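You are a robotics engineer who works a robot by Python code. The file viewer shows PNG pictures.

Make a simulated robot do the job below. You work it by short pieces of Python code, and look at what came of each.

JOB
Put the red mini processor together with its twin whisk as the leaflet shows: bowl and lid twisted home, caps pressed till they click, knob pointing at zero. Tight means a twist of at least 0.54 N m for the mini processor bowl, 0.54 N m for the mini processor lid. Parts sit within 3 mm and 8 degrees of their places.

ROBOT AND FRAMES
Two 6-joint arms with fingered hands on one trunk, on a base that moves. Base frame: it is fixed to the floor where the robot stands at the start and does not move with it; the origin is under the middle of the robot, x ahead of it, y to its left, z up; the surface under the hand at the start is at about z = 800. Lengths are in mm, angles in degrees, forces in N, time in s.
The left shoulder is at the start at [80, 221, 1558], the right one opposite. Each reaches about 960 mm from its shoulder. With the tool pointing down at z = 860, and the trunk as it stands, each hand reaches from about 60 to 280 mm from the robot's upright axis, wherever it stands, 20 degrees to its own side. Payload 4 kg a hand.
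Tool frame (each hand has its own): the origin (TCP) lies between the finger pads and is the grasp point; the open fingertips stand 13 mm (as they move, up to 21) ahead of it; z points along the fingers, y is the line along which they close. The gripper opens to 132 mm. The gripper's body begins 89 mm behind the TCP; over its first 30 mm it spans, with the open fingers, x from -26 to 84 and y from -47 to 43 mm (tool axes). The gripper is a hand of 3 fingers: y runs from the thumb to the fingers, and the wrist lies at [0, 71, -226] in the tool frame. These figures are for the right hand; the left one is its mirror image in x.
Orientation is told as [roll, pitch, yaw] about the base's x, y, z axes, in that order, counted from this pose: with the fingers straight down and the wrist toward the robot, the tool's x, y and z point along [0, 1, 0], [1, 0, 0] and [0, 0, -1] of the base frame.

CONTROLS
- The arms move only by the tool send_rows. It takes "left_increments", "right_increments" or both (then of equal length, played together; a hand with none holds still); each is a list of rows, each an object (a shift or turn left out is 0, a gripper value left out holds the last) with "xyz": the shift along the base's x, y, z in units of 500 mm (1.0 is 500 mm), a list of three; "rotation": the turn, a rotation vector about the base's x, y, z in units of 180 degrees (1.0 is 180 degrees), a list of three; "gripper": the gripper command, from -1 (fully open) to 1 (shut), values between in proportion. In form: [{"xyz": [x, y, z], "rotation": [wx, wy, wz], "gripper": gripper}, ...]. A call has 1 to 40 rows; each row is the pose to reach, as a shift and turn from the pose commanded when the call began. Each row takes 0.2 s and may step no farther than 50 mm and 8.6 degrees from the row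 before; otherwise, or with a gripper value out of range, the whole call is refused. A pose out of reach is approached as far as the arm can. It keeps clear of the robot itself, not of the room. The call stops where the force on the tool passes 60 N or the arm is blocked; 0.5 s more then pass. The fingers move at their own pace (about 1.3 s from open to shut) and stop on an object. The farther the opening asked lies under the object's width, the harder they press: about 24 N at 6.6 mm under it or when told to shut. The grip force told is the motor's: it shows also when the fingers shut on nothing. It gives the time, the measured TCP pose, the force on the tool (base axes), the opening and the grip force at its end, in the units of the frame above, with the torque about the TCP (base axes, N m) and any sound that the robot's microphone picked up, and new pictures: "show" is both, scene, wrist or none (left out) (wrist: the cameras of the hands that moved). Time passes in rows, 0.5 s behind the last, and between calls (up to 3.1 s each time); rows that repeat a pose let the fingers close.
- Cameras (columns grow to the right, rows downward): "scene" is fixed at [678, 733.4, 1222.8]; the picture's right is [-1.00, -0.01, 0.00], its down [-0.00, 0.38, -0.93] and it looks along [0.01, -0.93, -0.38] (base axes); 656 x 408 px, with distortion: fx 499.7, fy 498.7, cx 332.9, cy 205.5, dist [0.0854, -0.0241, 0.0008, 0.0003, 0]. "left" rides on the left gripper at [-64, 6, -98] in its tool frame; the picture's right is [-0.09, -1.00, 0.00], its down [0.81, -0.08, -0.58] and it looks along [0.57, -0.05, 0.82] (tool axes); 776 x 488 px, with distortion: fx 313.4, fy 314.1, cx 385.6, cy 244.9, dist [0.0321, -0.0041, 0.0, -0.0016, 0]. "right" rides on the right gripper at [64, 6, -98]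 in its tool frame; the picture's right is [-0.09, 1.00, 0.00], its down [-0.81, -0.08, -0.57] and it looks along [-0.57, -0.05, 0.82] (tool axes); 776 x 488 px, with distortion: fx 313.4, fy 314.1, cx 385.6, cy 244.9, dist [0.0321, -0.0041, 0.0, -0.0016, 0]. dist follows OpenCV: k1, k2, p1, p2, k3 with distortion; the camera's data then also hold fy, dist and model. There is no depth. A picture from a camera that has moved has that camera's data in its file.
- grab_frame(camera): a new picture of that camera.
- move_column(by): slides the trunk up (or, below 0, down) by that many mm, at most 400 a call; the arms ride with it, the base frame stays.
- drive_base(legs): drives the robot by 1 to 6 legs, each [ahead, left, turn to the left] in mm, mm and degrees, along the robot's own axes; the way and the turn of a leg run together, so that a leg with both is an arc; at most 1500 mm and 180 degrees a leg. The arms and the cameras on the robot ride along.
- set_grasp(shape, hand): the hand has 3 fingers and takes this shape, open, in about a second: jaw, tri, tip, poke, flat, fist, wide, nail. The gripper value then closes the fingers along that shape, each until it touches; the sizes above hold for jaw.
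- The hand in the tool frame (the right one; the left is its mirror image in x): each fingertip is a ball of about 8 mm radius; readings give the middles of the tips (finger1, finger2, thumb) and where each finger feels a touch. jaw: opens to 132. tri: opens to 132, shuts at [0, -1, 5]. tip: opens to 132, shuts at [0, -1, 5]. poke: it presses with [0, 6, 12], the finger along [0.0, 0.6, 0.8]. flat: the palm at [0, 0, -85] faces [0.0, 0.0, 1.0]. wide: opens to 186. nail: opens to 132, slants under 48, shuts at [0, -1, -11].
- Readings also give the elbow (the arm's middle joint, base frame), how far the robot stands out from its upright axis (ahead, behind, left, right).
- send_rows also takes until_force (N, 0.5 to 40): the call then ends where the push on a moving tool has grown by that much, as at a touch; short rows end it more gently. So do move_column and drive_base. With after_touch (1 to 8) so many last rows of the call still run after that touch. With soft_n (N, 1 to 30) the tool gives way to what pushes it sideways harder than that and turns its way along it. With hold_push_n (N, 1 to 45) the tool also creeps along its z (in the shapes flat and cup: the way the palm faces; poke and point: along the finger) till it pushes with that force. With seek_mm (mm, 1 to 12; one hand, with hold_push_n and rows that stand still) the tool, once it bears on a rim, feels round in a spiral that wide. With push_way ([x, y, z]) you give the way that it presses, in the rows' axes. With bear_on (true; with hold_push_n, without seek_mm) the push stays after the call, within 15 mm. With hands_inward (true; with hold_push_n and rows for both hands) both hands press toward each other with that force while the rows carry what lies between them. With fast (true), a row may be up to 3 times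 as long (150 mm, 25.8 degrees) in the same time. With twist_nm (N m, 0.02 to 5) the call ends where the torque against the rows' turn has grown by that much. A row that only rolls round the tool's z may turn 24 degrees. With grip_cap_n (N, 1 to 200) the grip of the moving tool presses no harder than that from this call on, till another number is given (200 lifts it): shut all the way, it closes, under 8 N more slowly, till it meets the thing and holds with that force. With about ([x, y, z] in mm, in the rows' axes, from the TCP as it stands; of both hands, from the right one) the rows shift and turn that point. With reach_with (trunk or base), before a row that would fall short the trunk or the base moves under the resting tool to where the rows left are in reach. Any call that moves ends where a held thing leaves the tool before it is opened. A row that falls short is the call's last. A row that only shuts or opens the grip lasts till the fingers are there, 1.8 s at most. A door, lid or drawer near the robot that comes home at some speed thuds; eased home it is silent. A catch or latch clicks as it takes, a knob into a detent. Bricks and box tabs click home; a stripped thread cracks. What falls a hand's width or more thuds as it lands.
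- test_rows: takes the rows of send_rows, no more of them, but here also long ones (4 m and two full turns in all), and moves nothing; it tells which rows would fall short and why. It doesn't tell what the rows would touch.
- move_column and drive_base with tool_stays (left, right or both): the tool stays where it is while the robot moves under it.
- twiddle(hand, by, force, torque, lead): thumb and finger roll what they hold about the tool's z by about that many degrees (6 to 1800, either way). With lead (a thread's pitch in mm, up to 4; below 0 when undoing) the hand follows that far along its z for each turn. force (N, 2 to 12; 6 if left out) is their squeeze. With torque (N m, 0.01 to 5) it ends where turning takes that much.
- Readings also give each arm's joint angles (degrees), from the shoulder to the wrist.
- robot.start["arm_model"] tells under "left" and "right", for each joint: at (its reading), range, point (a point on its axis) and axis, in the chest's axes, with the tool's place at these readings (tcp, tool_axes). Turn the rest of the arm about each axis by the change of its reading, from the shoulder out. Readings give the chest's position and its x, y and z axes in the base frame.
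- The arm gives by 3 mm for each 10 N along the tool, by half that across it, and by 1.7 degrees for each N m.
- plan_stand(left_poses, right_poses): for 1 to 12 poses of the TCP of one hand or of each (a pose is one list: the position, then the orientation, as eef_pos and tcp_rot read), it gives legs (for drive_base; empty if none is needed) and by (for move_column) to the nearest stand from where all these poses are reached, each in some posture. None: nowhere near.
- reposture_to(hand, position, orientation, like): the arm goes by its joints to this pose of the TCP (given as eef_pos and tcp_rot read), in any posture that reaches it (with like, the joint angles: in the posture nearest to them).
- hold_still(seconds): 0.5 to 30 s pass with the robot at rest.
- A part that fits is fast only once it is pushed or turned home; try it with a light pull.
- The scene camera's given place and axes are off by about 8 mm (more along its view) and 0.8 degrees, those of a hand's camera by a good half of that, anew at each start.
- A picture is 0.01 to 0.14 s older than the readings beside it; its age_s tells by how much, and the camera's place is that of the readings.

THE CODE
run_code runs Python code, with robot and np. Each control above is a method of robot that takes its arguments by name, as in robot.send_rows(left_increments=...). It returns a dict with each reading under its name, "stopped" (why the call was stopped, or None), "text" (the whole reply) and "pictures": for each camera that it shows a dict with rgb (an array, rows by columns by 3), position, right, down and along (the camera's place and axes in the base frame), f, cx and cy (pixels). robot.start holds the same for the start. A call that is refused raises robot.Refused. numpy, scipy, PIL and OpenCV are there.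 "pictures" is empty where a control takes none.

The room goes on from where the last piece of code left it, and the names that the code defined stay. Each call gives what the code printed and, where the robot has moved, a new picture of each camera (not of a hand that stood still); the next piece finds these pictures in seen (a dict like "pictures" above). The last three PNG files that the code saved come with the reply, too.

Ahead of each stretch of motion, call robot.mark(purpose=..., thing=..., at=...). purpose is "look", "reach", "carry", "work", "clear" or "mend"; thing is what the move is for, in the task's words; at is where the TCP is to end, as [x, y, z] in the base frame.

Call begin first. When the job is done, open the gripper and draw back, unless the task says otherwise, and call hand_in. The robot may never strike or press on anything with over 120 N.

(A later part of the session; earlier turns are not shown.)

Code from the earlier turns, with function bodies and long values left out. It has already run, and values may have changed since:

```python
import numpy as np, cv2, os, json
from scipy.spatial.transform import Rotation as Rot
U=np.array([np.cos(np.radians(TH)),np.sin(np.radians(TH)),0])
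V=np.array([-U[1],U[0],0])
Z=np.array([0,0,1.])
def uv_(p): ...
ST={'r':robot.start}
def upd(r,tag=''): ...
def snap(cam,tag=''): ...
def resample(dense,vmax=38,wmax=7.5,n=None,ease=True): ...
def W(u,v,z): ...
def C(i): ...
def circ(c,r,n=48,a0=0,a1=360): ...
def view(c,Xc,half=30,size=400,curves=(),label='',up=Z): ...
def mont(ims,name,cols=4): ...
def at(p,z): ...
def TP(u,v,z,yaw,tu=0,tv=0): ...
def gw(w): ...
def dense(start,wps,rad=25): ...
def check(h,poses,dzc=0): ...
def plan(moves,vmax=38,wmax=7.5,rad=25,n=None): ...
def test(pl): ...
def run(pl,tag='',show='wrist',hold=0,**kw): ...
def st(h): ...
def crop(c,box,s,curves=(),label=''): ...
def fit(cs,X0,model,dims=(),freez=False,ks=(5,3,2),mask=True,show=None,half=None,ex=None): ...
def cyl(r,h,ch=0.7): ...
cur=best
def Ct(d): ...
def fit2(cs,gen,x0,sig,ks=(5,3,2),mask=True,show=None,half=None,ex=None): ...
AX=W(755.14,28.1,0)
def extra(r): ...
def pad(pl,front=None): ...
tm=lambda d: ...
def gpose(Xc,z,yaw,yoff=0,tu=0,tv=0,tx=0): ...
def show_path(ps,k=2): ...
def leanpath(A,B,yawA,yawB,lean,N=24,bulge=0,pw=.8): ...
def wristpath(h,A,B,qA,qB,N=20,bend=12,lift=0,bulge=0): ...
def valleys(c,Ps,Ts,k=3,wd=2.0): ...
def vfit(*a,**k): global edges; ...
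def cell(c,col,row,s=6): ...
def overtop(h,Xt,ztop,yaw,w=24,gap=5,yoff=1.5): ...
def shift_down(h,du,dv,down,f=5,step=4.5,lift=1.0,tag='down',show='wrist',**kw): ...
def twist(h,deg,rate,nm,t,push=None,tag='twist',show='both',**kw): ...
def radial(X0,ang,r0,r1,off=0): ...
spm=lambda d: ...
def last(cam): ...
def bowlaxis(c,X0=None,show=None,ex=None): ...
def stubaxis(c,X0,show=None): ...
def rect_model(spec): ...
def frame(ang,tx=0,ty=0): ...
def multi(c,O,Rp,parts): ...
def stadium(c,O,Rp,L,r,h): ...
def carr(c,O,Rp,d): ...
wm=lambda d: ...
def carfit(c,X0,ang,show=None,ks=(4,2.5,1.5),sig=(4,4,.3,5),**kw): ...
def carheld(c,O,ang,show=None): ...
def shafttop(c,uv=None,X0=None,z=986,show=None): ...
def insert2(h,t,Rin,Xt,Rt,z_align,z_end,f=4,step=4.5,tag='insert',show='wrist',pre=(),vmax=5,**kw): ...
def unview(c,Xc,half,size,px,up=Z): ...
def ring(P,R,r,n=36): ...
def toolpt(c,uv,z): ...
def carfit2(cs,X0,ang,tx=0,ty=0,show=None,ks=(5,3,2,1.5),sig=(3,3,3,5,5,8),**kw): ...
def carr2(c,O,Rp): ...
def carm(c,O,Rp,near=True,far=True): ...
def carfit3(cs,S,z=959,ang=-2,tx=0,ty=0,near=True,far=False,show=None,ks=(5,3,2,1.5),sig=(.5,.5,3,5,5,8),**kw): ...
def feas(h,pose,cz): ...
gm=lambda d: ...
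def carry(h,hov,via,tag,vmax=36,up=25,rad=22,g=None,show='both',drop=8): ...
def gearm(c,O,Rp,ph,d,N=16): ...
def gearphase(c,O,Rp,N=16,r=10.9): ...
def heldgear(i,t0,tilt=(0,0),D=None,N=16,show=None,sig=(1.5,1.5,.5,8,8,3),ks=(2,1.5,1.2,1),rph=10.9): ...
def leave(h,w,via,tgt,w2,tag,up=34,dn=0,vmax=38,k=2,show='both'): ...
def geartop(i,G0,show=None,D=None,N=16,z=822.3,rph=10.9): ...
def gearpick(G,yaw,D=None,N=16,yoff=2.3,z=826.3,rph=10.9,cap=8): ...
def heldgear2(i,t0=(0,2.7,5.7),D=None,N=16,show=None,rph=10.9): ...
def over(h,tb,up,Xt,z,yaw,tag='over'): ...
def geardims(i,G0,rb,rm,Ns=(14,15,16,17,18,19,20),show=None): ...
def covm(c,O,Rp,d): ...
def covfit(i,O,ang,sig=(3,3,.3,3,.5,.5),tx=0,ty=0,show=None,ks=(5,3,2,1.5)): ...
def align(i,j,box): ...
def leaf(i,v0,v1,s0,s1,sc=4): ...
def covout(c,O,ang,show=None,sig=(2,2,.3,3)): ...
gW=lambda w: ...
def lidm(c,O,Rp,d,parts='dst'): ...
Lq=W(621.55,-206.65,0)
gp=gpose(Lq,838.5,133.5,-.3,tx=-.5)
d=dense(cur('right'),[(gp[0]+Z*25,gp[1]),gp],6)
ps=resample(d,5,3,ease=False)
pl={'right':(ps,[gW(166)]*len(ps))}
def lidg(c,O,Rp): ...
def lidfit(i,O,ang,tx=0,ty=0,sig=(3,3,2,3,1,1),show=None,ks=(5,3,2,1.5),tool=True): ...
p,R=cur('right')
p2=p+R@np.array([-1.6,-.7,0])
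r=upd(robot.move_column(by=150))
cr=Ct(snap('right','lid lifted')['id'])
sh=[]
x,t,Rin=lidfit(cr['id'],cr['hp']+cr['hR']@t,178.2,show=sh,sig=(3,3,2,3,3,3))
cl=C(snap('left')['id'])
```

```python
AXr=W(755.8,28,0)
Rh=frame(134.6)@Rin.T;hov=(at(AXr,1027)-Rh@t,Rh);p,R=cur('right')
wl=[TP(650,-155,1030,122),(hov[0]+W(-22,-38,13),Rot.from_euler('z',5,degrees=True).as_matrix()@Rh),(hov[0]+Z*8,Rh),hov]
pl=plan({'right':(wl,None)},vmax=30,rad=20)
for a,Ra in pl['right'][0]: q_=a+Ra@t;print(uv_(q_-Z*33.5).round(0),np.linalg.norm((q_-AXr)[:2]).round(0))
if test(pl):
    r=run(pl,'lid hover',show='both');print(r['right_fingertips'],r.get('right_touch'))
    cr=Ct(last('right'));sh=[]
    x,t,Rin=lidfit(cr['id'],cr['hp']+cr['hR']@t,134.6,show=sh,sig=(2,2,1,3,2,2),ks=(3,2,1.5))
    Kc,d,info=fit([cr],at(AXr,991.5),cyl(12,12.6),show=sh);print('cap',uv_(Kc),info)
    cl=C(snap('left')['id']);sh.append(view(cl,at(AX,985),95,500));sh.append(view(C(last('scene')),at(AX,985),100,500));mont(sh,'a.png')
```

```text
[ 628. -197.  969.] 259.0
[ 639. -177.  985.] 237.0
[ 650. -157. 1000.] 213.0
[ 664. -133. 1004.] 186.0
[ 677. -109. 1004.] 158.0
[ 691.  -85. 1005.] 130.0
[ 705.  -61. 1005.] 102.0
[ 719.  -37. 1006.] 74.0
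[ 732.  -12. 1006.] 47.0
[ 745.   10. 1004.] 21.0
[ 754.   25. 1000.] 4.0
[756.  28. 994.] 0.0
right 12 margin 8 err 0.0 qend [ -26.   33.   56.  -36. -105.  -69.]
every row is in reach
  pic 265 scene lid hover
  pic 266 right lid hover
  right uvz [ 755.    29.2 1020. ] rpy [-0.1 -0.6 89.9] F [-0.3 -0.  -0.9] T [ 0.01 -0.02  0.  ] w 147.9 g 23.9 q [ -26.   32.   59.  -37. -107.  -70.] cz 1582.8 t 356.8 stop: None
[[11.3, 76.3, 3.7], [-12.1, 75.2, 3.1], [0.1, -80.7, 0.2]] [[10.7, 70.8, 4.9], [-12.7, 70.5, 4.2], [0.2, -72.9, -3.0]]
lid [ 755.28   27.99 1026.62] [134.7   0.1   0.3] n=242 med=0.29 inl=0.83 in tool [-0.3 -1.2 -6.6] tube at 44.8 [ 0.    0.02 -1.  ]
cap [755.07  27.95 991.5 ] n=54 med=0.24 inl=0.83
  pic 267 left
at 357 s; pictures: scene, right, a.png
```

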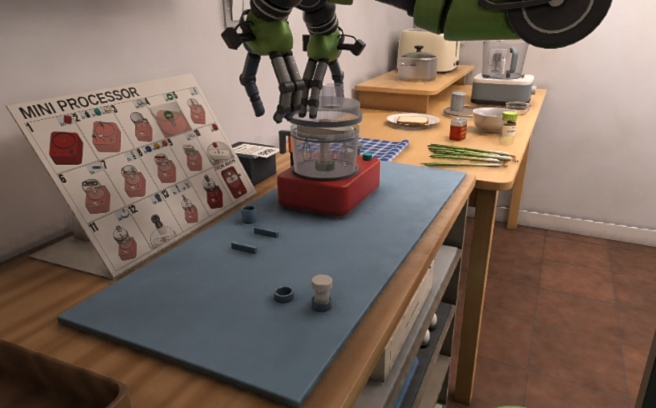

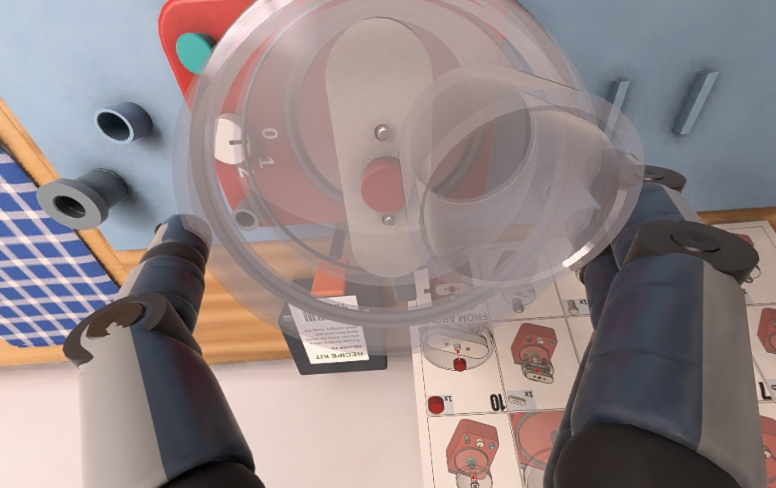

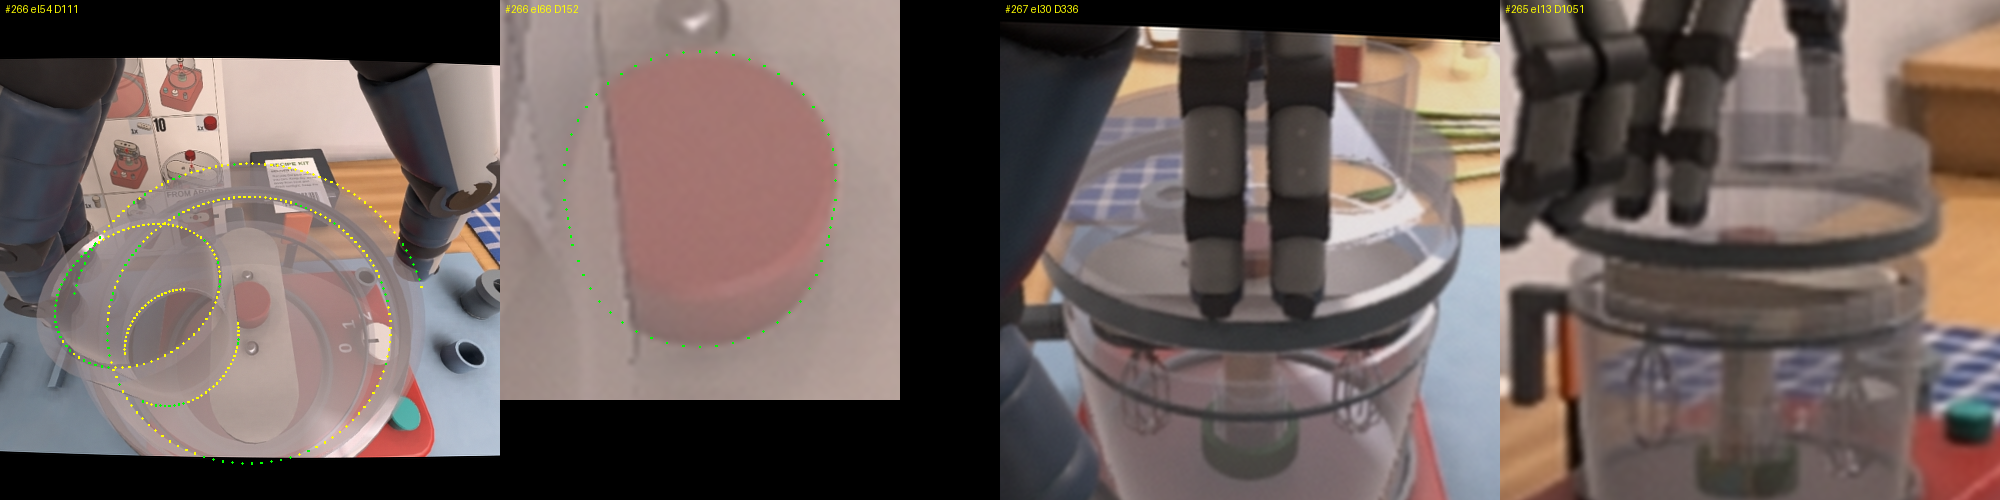

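```python
r=shift_down('right',.6,0,31,f=6,step=4,lift=0,tag='lid on',show='both');print(r['right_fingertips'],r.get('right_touch'))
cr=Ct(last('right'));sh=[]
x,t,Rin=lidfit(cr['id'],cr['hp']+cr['hR']@t,134.6,show=sh,sig=(2,2,1,3,2,2),ks=(3,2,1.5))
Kc,d,info=fit([cr],at(AXr,991.5),cyl(12,12.6));print('cap',uv_(Kc),info)
cl=C(snap('left')['id']);sh.append(view(cl,at(AX,975),95,700));sh.append(view(C(last('scene')),at(AX,975),100,700));mont(sh,'a.png')
```

```text
pic 268 scene lid on
  pic 269 right lid on
  right uvz [756.6  30.  995.3] rpy [-0.  -0.8 90. ] F [-3.5  1.2  1. ] T [ 0.11 -0.03  0.02] w 143.9 g 23.6 q [ -26.   32.   54.  -36. -103.  -67.] cz 1581.8 t 359.5 stop: stopped in row 10 (right hand): the force on the tool changed by as much as was asked; the commanded pose now lies on the row's line, as far along as the tool got
[[11.3, 76.3, 3.7], [-12.1, 75.2, 3.1], [0.1, -80.7, 0.2]] [[11.3, 70.8, 5.3], [-12.4, 71.2, 4.5], [0.4, -72.5, -1.3]]
lid [ 756.7    28.56 1001.98] [134.8   0.2  -0.2] n=221 med=0.30 inl=0.81 in tool [-0.1 -1.3 -6.7] tube at 44.8 [-0.01  0.01 -1.  ]
cap [756.86  28.39 991.5 ] n=47 med=0.20 inl=0.85
  pic 270 left
at 360 s; pictures: scene, right
```

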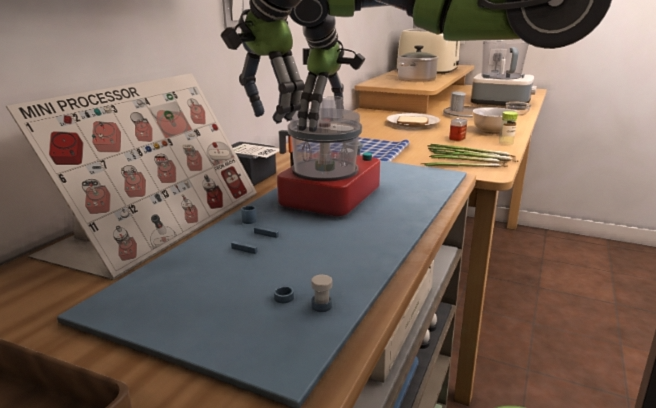

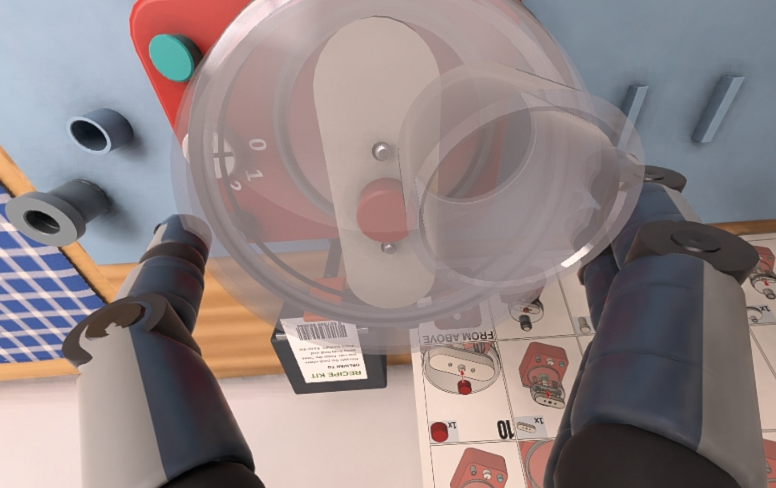

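```python
cv=lambda c:[circ(at(AX+W(1,0,0),964.3),71.6),circ(at(AX+W(1,0,0),968.5),76.5)]
mont([view(cl,at(AX,975),95,900),view(C(last('scene')),at(AX,975),100,900)],'b.png')
```

```text
at 360 s; pictures: b.png
```

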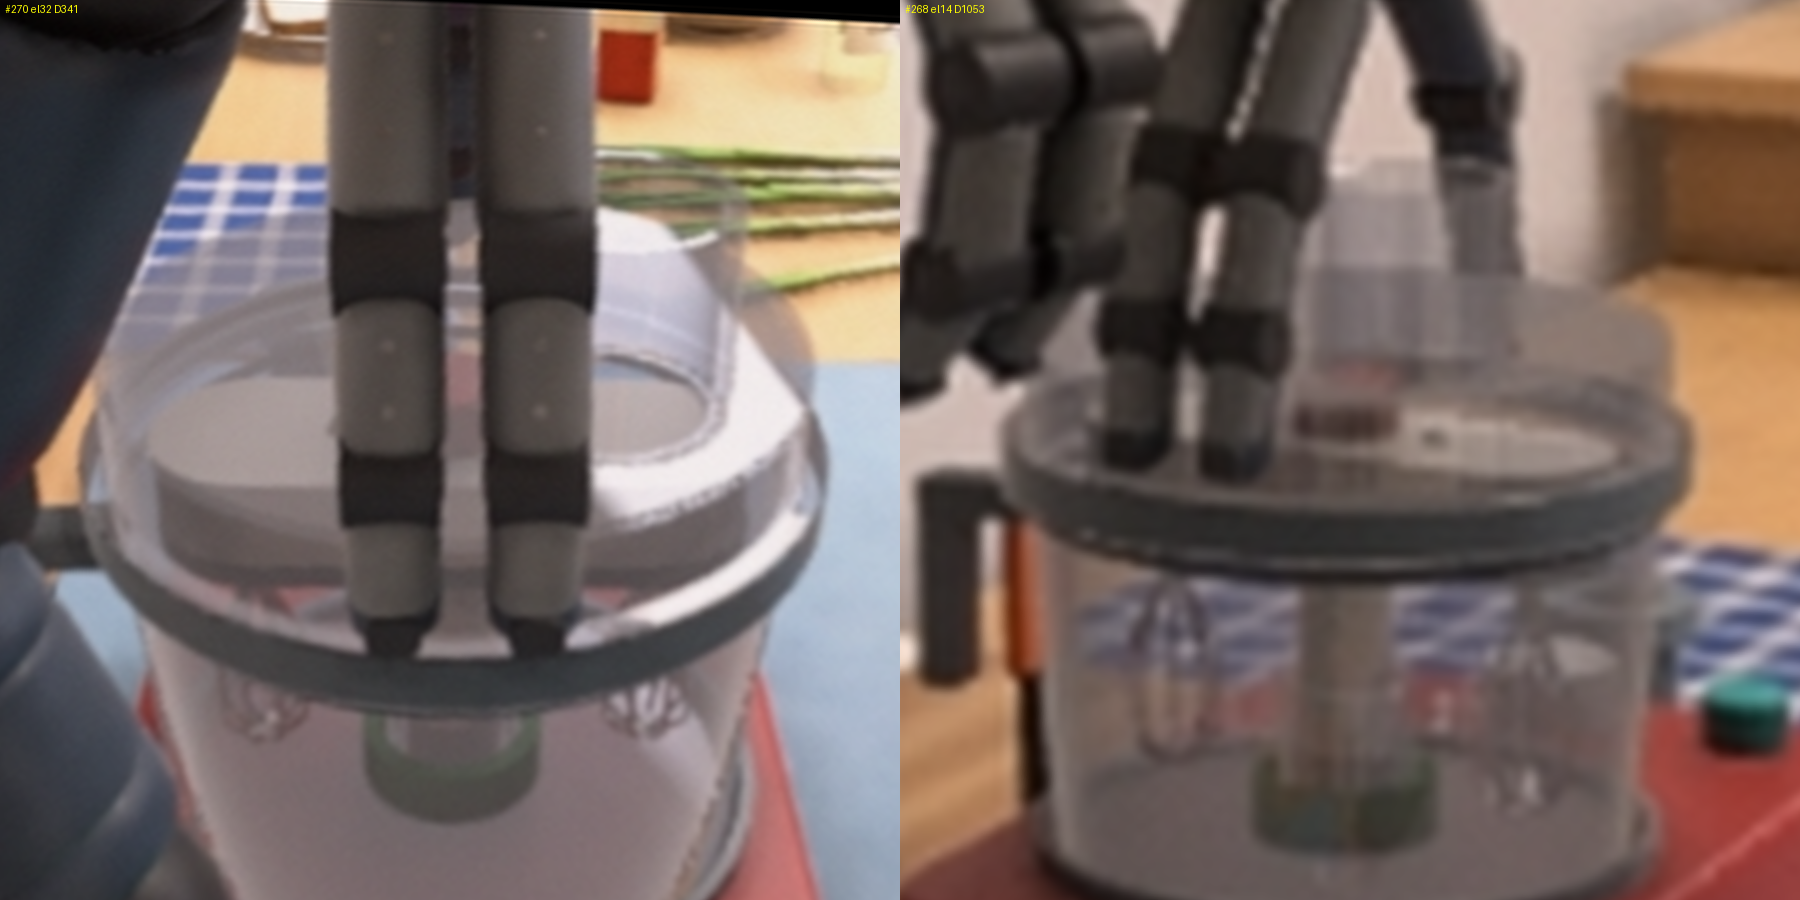

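```python
robot.mark(purpose='work',thing='lid',at=[float(a) for a in cur('right')[0]])
p,R=cur('right');print(check('right',[(p,Rot.from_euler('z',-a_,degrees=True).as_matrix()@R) for a_ in (5,10,15,20)]))
r=twist('right',-20,4,0.8,t,push=6)
cr=Ct(last('right'));sh=[]
x,t,Rin=lidfit(cr['id'],cr['hp']+cr['hR']@t,115,show=sh,sig=(2,2,1,3,2,2),ks=(3,2,1.5))
sh.append(view(C(last('scene')),at(AX,975),100,700));mont(sh,'a.png')
```

```text
margin 7 err 0.0 qend [ -24.   39.   42.  -28. -108.  -48.]
  pic 271 scene twist
  pic 272 right twist
  right uvz [756.2  30.  995.5] rpy [-0.4 -0.8 69.9] F [-3.6  0.2  4.7] T [ 0.24 -0.06  0.1 ] w 144.0 g 24.5 q [ -24.   37.   45.  -29. -109.  -48.] cz 1582.6 t 361.1 stop: None
   tips [[11.3, 76.3, 3.7], [-12.1, 75.2, 3.1], [0.1, -80.7, 0.2]] [[11.0, 71.4, 5.4], [-11.3, 71.4, 4.3], [-0.4, -72.0, -3.4]]
lid [ 755.87   28.47 1002.38] [115.1   0.2  -0.2] n=220 med=0.30 inl=0.86 in tool [-0.3 -1.4 -6.9] tube at 45.1 [-0.01  0.01 -1.  ]
at 361 s; pictures: scene, right, a.png
```

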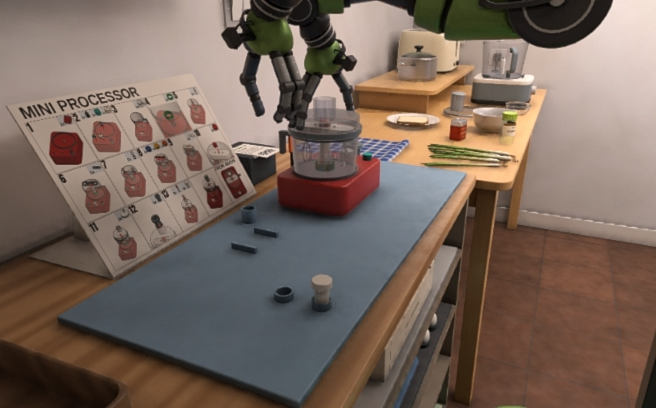

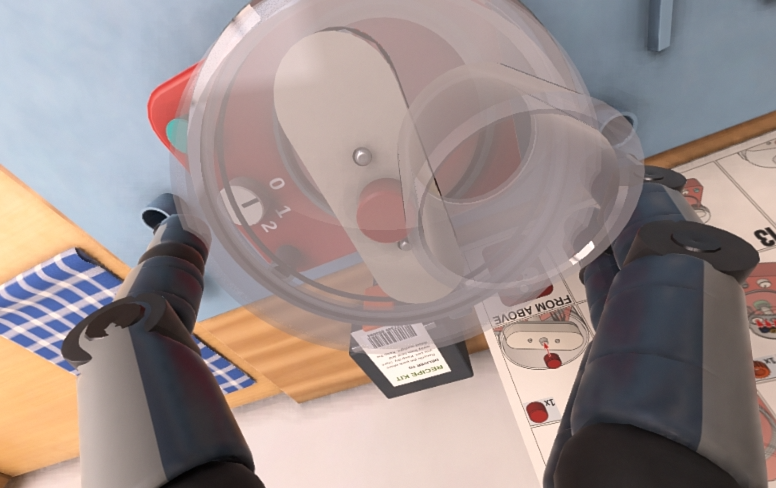

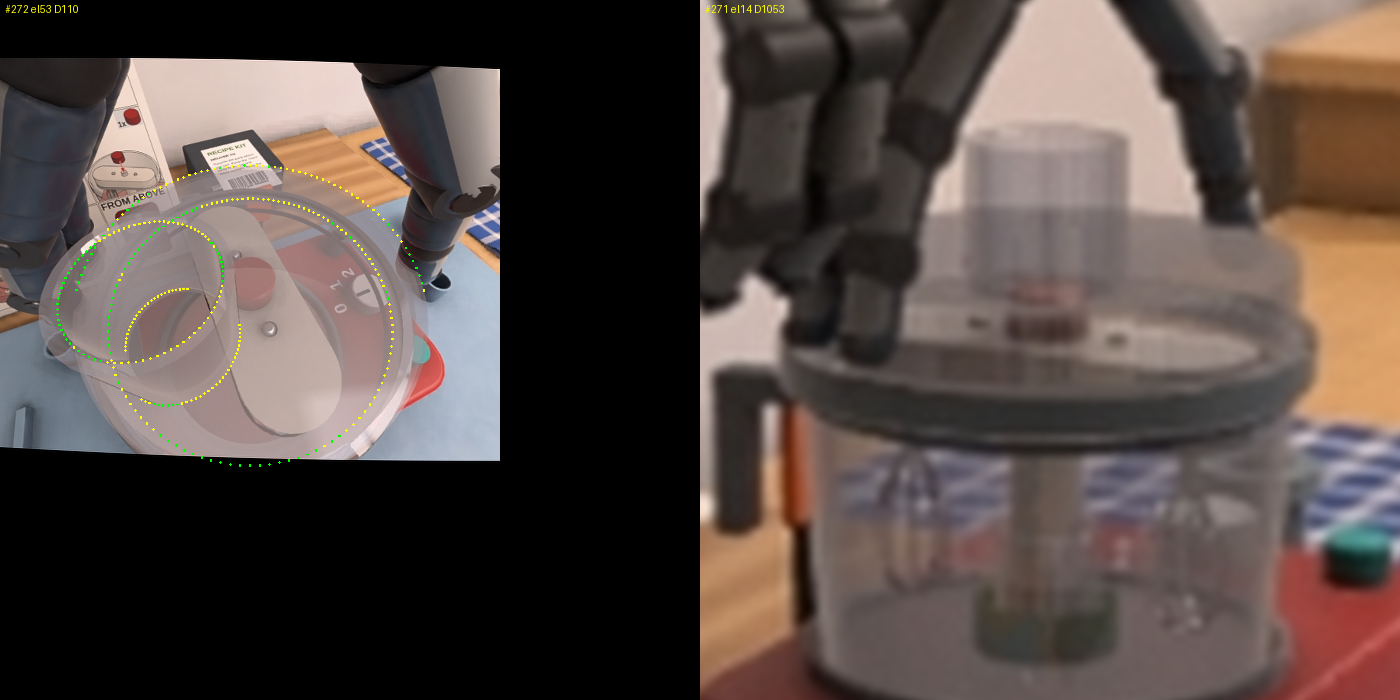

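```python
p,R=cur('right');Oc=at(x[:3],0);Oc=(Oc+at(AXr,0))/2;dz=2.0
ps=[(p+Z*dz,R)]*2;gs=[gW(172)]*2
gp=gpose(Oc,995.0,160,-.6,tx=-.6)
wl=[gpose(Oc,1010,76,-.6,tx=-.6),gpose(Oc,1022,95,-.6,tx=-.6),gpose(Oc,1022,135,-.6,tx=-.6),gpose(Oc,1010,154,-.6,tx=-.6),gp]
more=[(a+Z*dz,b) for a,b in resample(dense((p,R),wl,10),20,8)]
pl={'right':(ps+more,gs+[gW(172)]*(len(more)-2)+[gW(166)]*2)}
if test(pl):
    robot.mark(purpose='reach',thing='lid',at=[float(a) for a in gp[0]])
    r=run(pl,'regrip',show='both');print(r['right_fingertips'],r.get('right_touch'))
    cr=Ct(last('right'));sh=[]
    x,t,Rin=lidfit(cr['id'],x[:3],115,show=sh,sig=(3,3,2,3,1,1));sh.append(view(C(last('scene')),at(AX,975),100,500));mont(sh,'a.png')
```

```text
right 16 margin 6 err 0.2 qend [ -24.   19.   75.  -29.  -66. -130.]
every row is in reach
  pic 273 scene regrip
  pic 274 right regrip
  right uvz [755.9  26.7 995.1] rpy [  0.3  -0.3 159.6] F [-0.1 -0.2 -0.1] T [-0.02  0.    0.01] w 166.0 g 0.1 q [ -24.   18.   76.  -30.  -67. -130.] cz 1581.5 t 365.7 stop: None
[[12.3, 90.6, -6.5], [-11.6, 90.7, -5.7], [0.2, -91.5, -7.8]] None
lid [ 755.52   28.97 1001.88] [114.    0.3   0.8] n=207 med=0.39 inl=0.68 in tool [-2.   1.2 -6.8] tube at -45.6 [-0.01  0.01 -1.  ]
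at 366 s; pictures: scene, right, a.png
```

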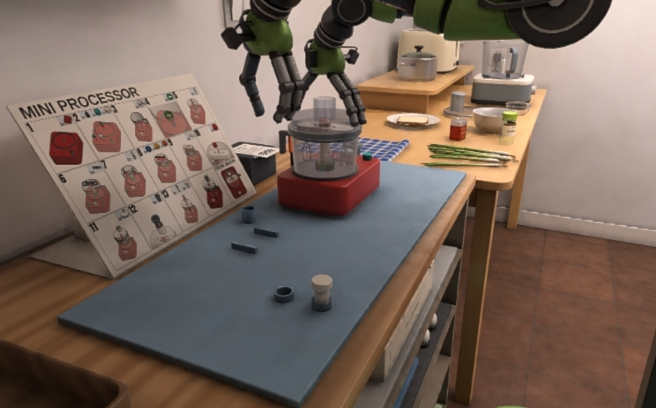

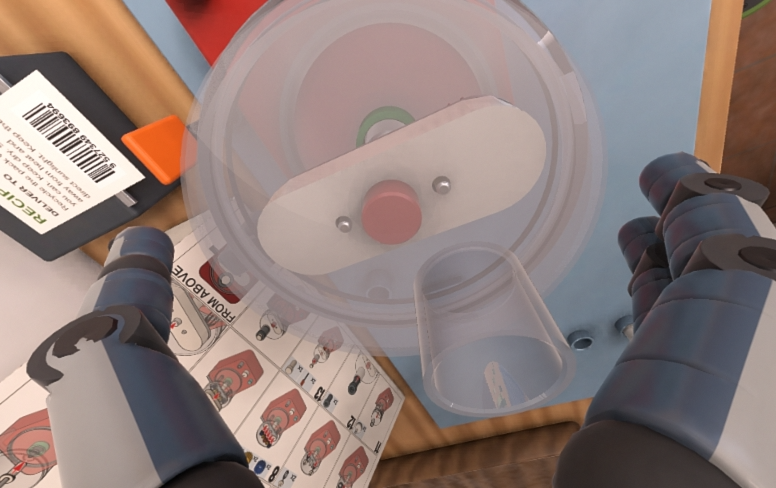

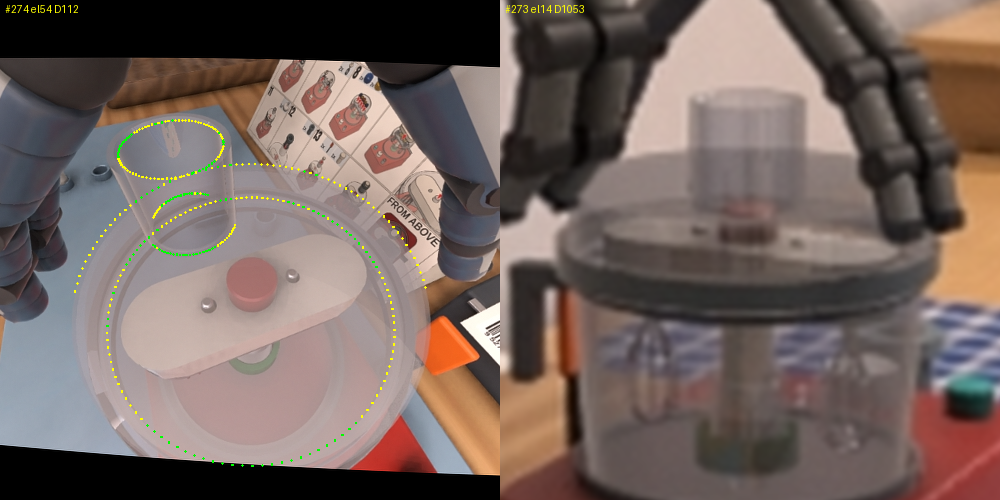

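```python
p,R=cur('right');p2=p+R@np.array([-1.7,1.8,0])
r=run({'right':([(p2,R)]*4,[None,None,1.,1.])},'grip');print(r['right_fingertips'],r.get('right_touch'))
cr=Ct(last('right'));x,t,Rin=lidfit(cr['id'],x[:3],114.5,sig=(3,3,2,3,1,1))
F=np.array(r['right_ft_force'])
if np.linalg.norm(F[:2])<9:
    robot.mark(purpose='work',thing='lid',at=[float(a) for a in p2])
    p,R=cur('right');angs=list(np.arange(3.5,18,3.5))+list(np.arange(18.7,33,1.2))
    r=upd(robot.send_rows(right_increments=[{'rotation':[0,0,float(-a_/180)]} for a_ in angs],twist_nm=.8,hold_push_n=6,about=[float(a) for a in R@t],show='both'),'twist');extra(r);st('right');print(r['right_fingertips'],r.get('right_touch'))
    cr=Ct(last('right'));sh=[];p,R=cur('right');a0=np.degrees(np.arctan2((R@Rin[:,0])@V,(R@Rin[:,0])@U))
    x,t,Rin=lidfit(cr['id'],cr['hp']+cr['hR']@t,a0,show=sh,sig=(2,2,1,3,1,1),ks=(3,2,1.5));sh.append(view(C(last('scene')),at(AX,960),110,700));mont(sh,'a.png')
```

```text
pic 275 right grip
  >> left_mean force: [0.13, -0.17, -0.07] | right_mean force: [-0.07, 0.06, 0.98]
  right uvz [755.   29.4 996.2] rpy [  0.3  -0.3 159.5] F [-0.2 -1.1  2.6] T [ 0.01  0.07 -0.03] w 144.9 g 23.7 q [ -25.   18.   76.  -30.  -67. -130.] cz 1581.5 t 368.2 stop: None
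[[11.4, 76.8, 3.5], [-11.4, 76.9, 3.4], [0.2, -79.3, 1.3]] [[11.1, 72.0, 3.8], [-9.9, 72.6, 4.3], [-0.2, -71.2, -0.5]]
lid [ 755.23   29.05 1002.08] [114.5   0.5   0.6] n=191 med=0.44 inl=0.65 in tool [ 0.3 -0.3 -5.9] tube at -45.0 [-0.01  0.01 -1.  ]
  pic 276 scene twist
  pic 277 right twist
  right uvz [755.7  30.1 996.3] rpy [  0.5  -0.7 134.1] F [-0.1 -0.4  1.1] T [0.03 0.09 0.2 ] w 145.7 g 24.1 q [ -26.   23.   69.  -38.  -81. -105.] cz 1581.4 t 372.5 stop: stopped in row 15 (right hand): the torque grew by the amount asked; the commanded pose is now the measured one
[[11.8, 76.4, 3.9], [-11.7, 76.4, 4.9], [0.1, -79.6, 0.5]] [[11.6, 70.7, 4.6], [-10.2, 70.9, 4.7], [-0.5, -73.1, -1.9]]
lid [ 755.94   29.59 1001.91] [88.4 -0.   0.9] n=175 med=0.53 inl=0.65 in tool [ 0.2 -0.5 -5.6] tube at -45.7 [-0.    0.02 -1.  ]
at 372 s; pictures: scene, right, a.png
```

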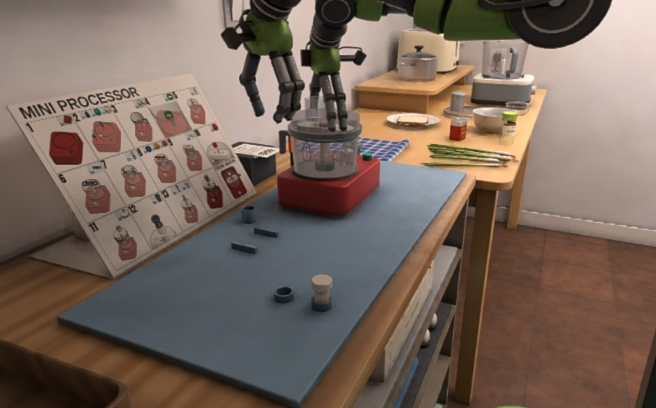

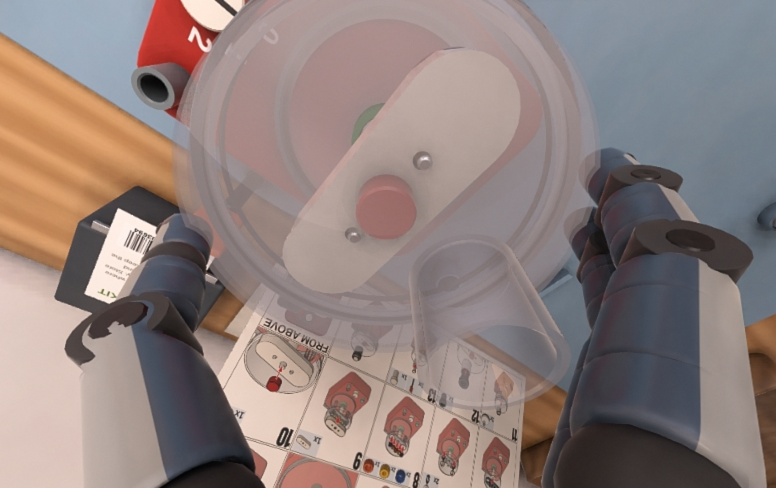

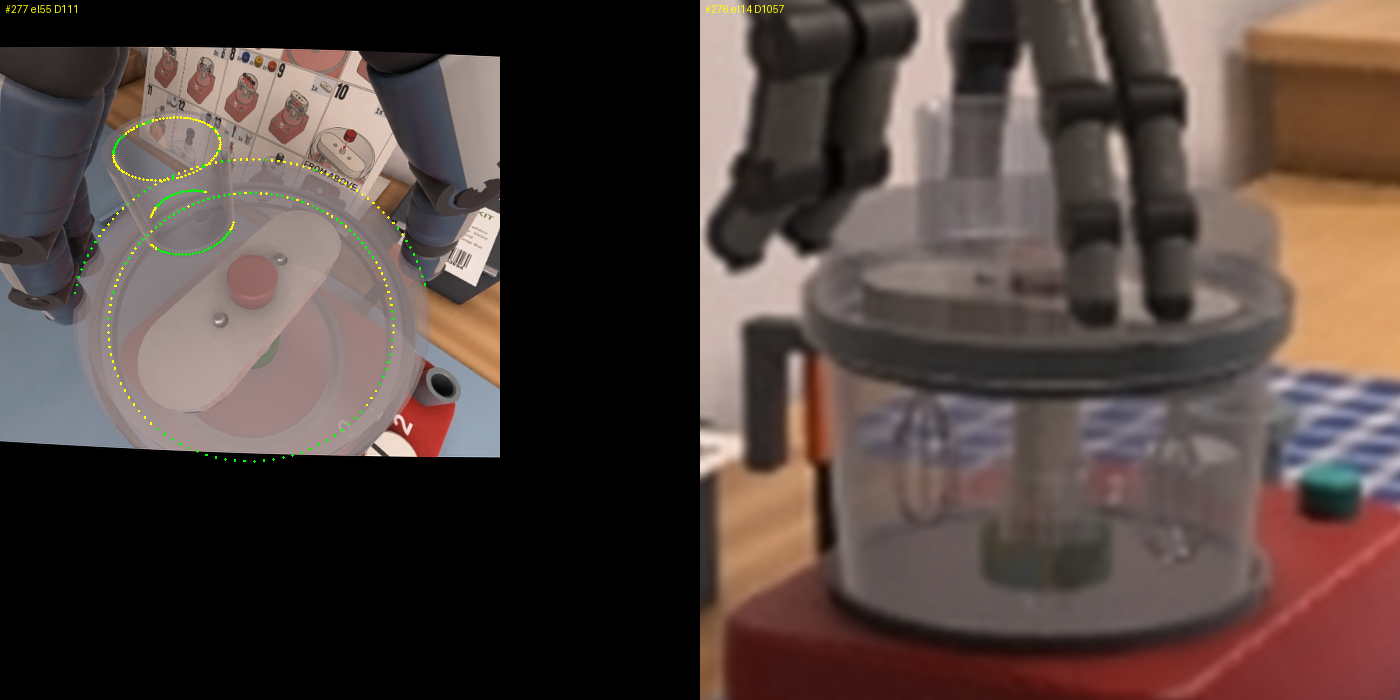

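```python
p,R=cur('right');T0=np.array(ST['r']['right_torque'])
r=upd(robot.send_rows(right_increments=[{'rotation':[0,0,float(-a_/180)]} for a_ in (.7,1.4,1.4,1.4)],about=[float(a) for a in R@t],show='both'),'hold twist');extra(r);st('right');print(r['right_fingertips'],r.get('right_touch'))
cr=Ct(last('right'));x,t,Rin=lidfit(cr['id'],cr['hp']+cr['hR']@t,88.4,sig=(2,2,1,3,1,1),ks=(3,2,1.5))
cl=C(snap('left')['id'])
ims=[crop(C(i),(280,110,375,175),8) for i in (268,271,276,last('scene'))];mont(ims,'a.png',2)
mont([view(C(270),at(AX,975),95,800),view(cl,at(AX,975),95,800)],'b.png')
```

```text
pic 278 scene hold twist
  pic 279 right hold twist
  >> left_mean force: [-0.15, -0.46, 0.07] | right_mean force: [-1.06, -0.22, 1.89]
  right uvz [755.   30.4 995.9] rpy [  0.4  -0.7 133.8] F [-0.7 -0.3  3.2] T [0.01 0.08 0.84] w 145.8 g 23.8 q [ -26.   23.   69.  -38.  -81. -105.] cz 1581.6 t 373.3 stop: None
[[11.8, 76.4, 3.9], [-11.7, 76.4, 4.9], [-0.5, -80.3, 0.1]] [[11.3, 70.9, 5.5], [-9.9, 71.2, 5.8], [0.3, -72.8, -1.8]]
lid [ 755.56   30.06 1001.33] [88.6 -0.1  0.8] n=169 med=0.47 inl=0.69 in tool [-0.1 -0.6 -5.4] tube at -45.2 [-0.    0.02 -1.  ]
  pic 280 left
at 373 s; pictures: scene, a.png, b.png
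```

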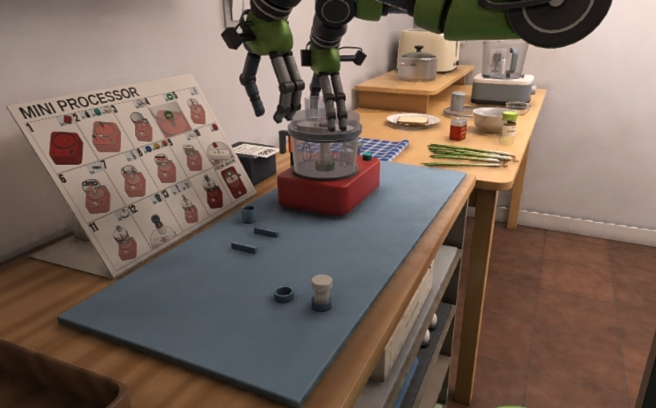

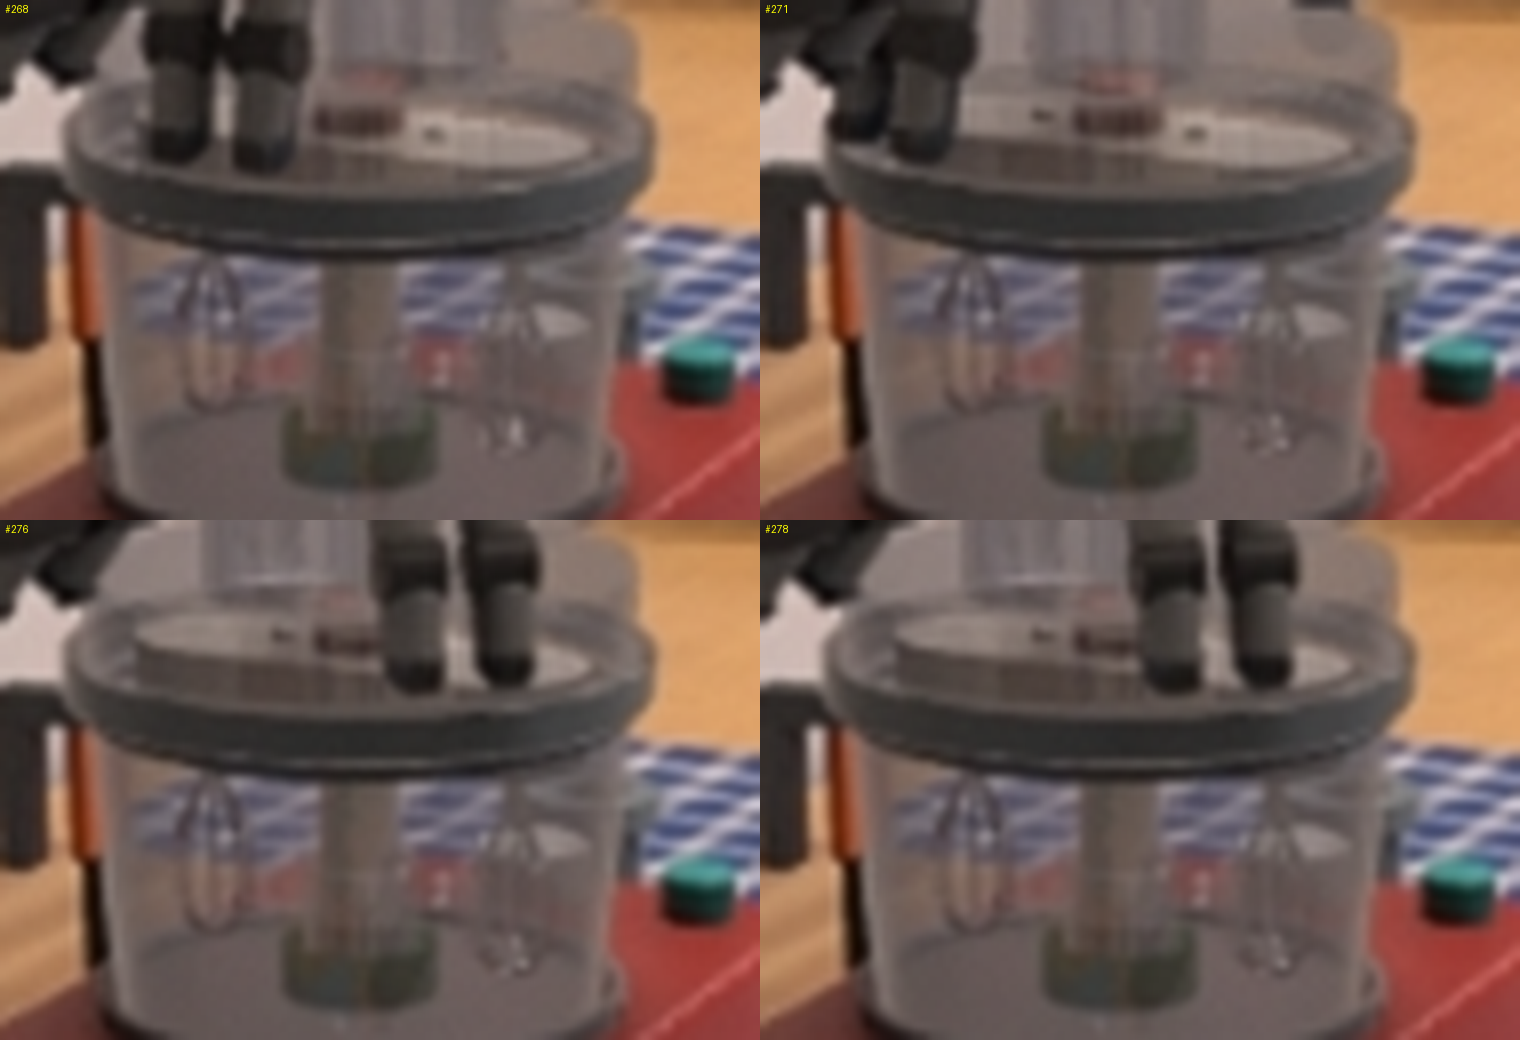

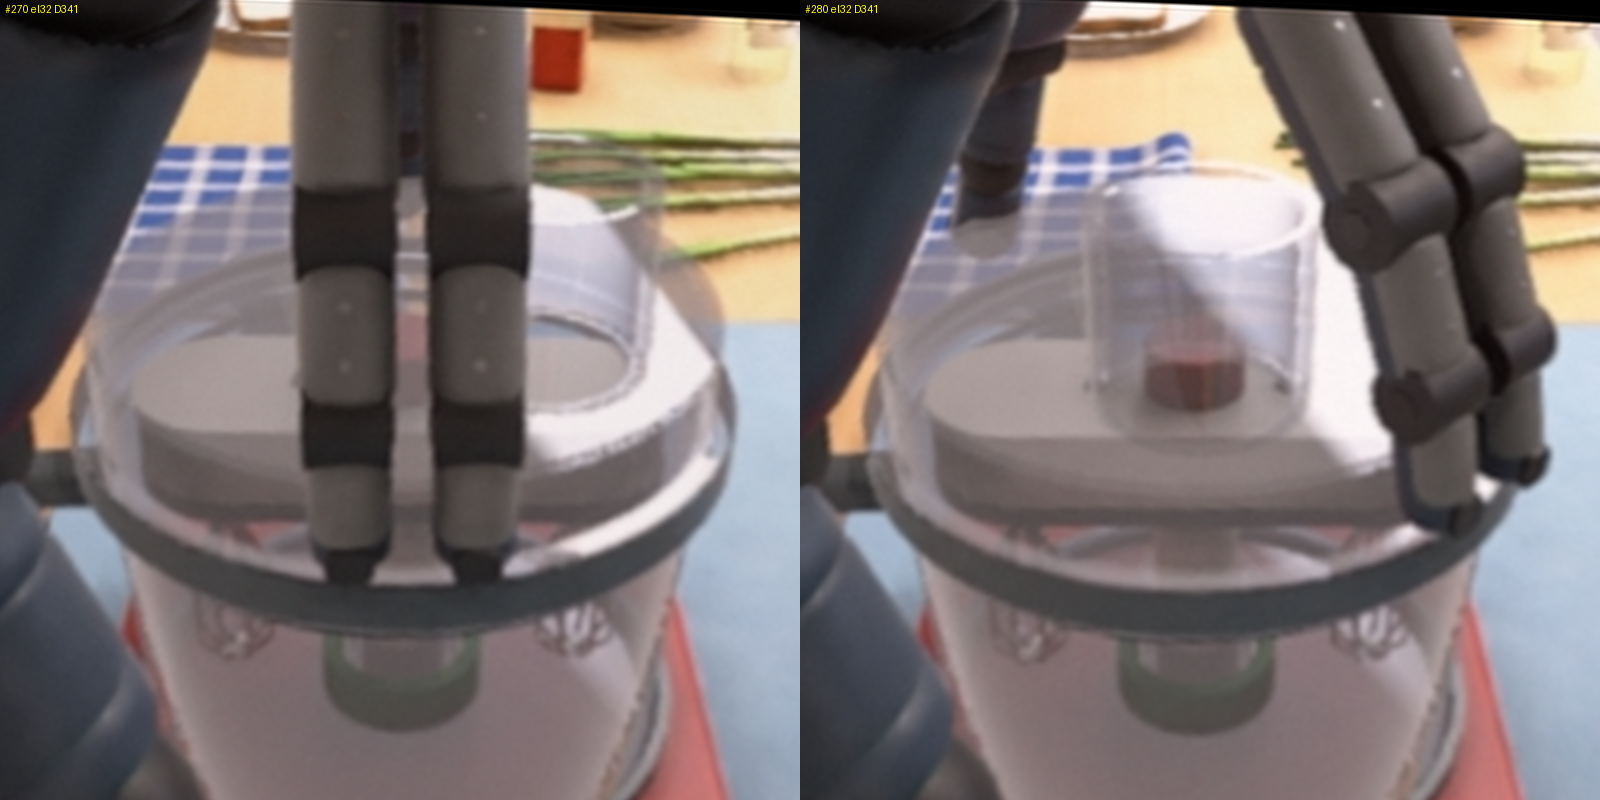

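```python
p,R=cur('right');Ru=Rot.from_euler('z',1.4,degrees=True).as_matrix()
# commanded pose is 1.4 deg ahead of the measured one: the first row takes that twist out again
Pd=W(808,-263.7,862.5);Pw=W(585.3,399.9,854.8)
wr=[(p+Z*62,R),TP(770,-60,1075,138),TP(800,-220,1020,143),gpose(Pd,985,145,0.5,tx=-1.2)]
more=resample(dense((p,R),wr,24),36,7.5)
psr=[(p+Z*.5,Ru@R),(p+Z*.5,Ru@R)]+[(a+Z*.5,Ru@b) for a,b in more];n=len(more)
gsr=[None,gW(172)]+[gW(172)]*4+[gW(68)]*(n-4)
psl=resample(dense(cur('left'),[gpose(Pw,978,140,1.2,tx=-1.3)],20),36,7.5,n=n)
pl=pad({'right':(psr,gsr),'left':(psl,[gw(46)]*n)},front='left')
print([tuple(uv_(a).round(0)) for a,b in psr].__repr__().replace('np.float64','').replace('.0',''))
print(feas('right',TP(808,-263.7,862,145),1500),feas('right',TP(757,69,1115,140),1500),feas('left',TP(757,69,1115,125),1500))
if test(pl):
    robot.mark(purpose='reach',thing='dark pusher',at=[float(a) for a in at(Pd,862)])
    r=run(pl,'to pushers',show=None);print(r['right_fingertips'])
    r=upd(robot.move_column(by=-82));extra(r);st('right');st('left')
    cr=Ct(snap('right','hover dpusher')['id']);cl=Ct(snap('left','hover wpusher')['id']);cs=C(snap('scene')['id'])
    mont([view(cr,Pd-Z*15,45,600),view(cl,Pw-Z*15,35,600),view(cs,at(AX,960),130,600)],'a.png')
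```

```text
[((755), (30), (996)), ((755), (30), (996)), ((755), (30), (1013)), ((755), (28), (1046)), ((759), (3), (1064)), ((765), (-29), (1070)), ((770), (-61), (1072)), ((776), (-92), (1064)), ((782), (-123), (1054)), ((788), (-154), (1043)), ((793), (-184), (1033)), ((799), (-214), (1021)), ((804), (-240), (1005)), ((807), (-256), (992)), ((808), (-264), (986))]
(np.float64(29.51191591598146), array([   7.94,   23.34,   58.8 ,  -23.23,  -47.89, -142.49])) (np.float64(13.182918229082432), array([ -29.74,   30.56,   90.39,  -37.97, -101.82, -124.69])) (np.float64(21.425986279056957), array([-18.81,  26.42,  97.39,  22.32, -89.83, 150.57]))
right 15 margin 23 err 0.2 qend [   8.   23.   67.  -19.  -55. -149.]
left 15 margin 7 err 0.2 qend [ 27.  -7. 103.  36. -81. 112.]
every row is in reach
  right uvz [ 807.4 -265.1  984.7] rpy [  0.1  -1.  144.9] F [ 0.5 -0.3 -0.4] T [0.01 0.04 0.02] w 67.9 g 0.1 q [   8.   22.   68.  -20.  -56. -147.] cz 1581.9 t 377.8 stop: None
  left uvz [585.1 399.1 978.1] rpy [  0.1  -1.  140. ] F [-0.1  1.2 -0.4] T [-0.02  0.    0.04] w 45.3 g 0.0 q [ 28.  -8. 104.  36. -81. 112.] cz 1581.9 t 377.8 stop: None
[[11.4, 42.5, 4.9], [-12.4, 41.7, 4.9], [-0.6, -42.5, 3.4]]
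  right uvz [ 809.3 -264.7  903.2] rpy [ -0.1  -1.  144.6] F [-0.6  0.1  0.2] T [ 0.   -0.01  0.06] w 68.3 g 0.1 q [   8.   22.   69.  -20.  -56. -147.] cz 1500.2 t 379.3 stop: None
  left uvz [585.7 399.9 897.2] rpy [  0.1  -1.  140.1] F [-0.1 -0.  -0.2] T [ 0.    0.01 -0.02] w 45.3 g 0.1 q [ 28.  -8. 104.  36. -81. 112.] cz 1500.2 t 379.3 stop: None
  pic 281 right hover dpusher
  pic 282 left hover wpusher
  pic 283 scene
at 379 s; pictures: scene, right, left, a.png
```

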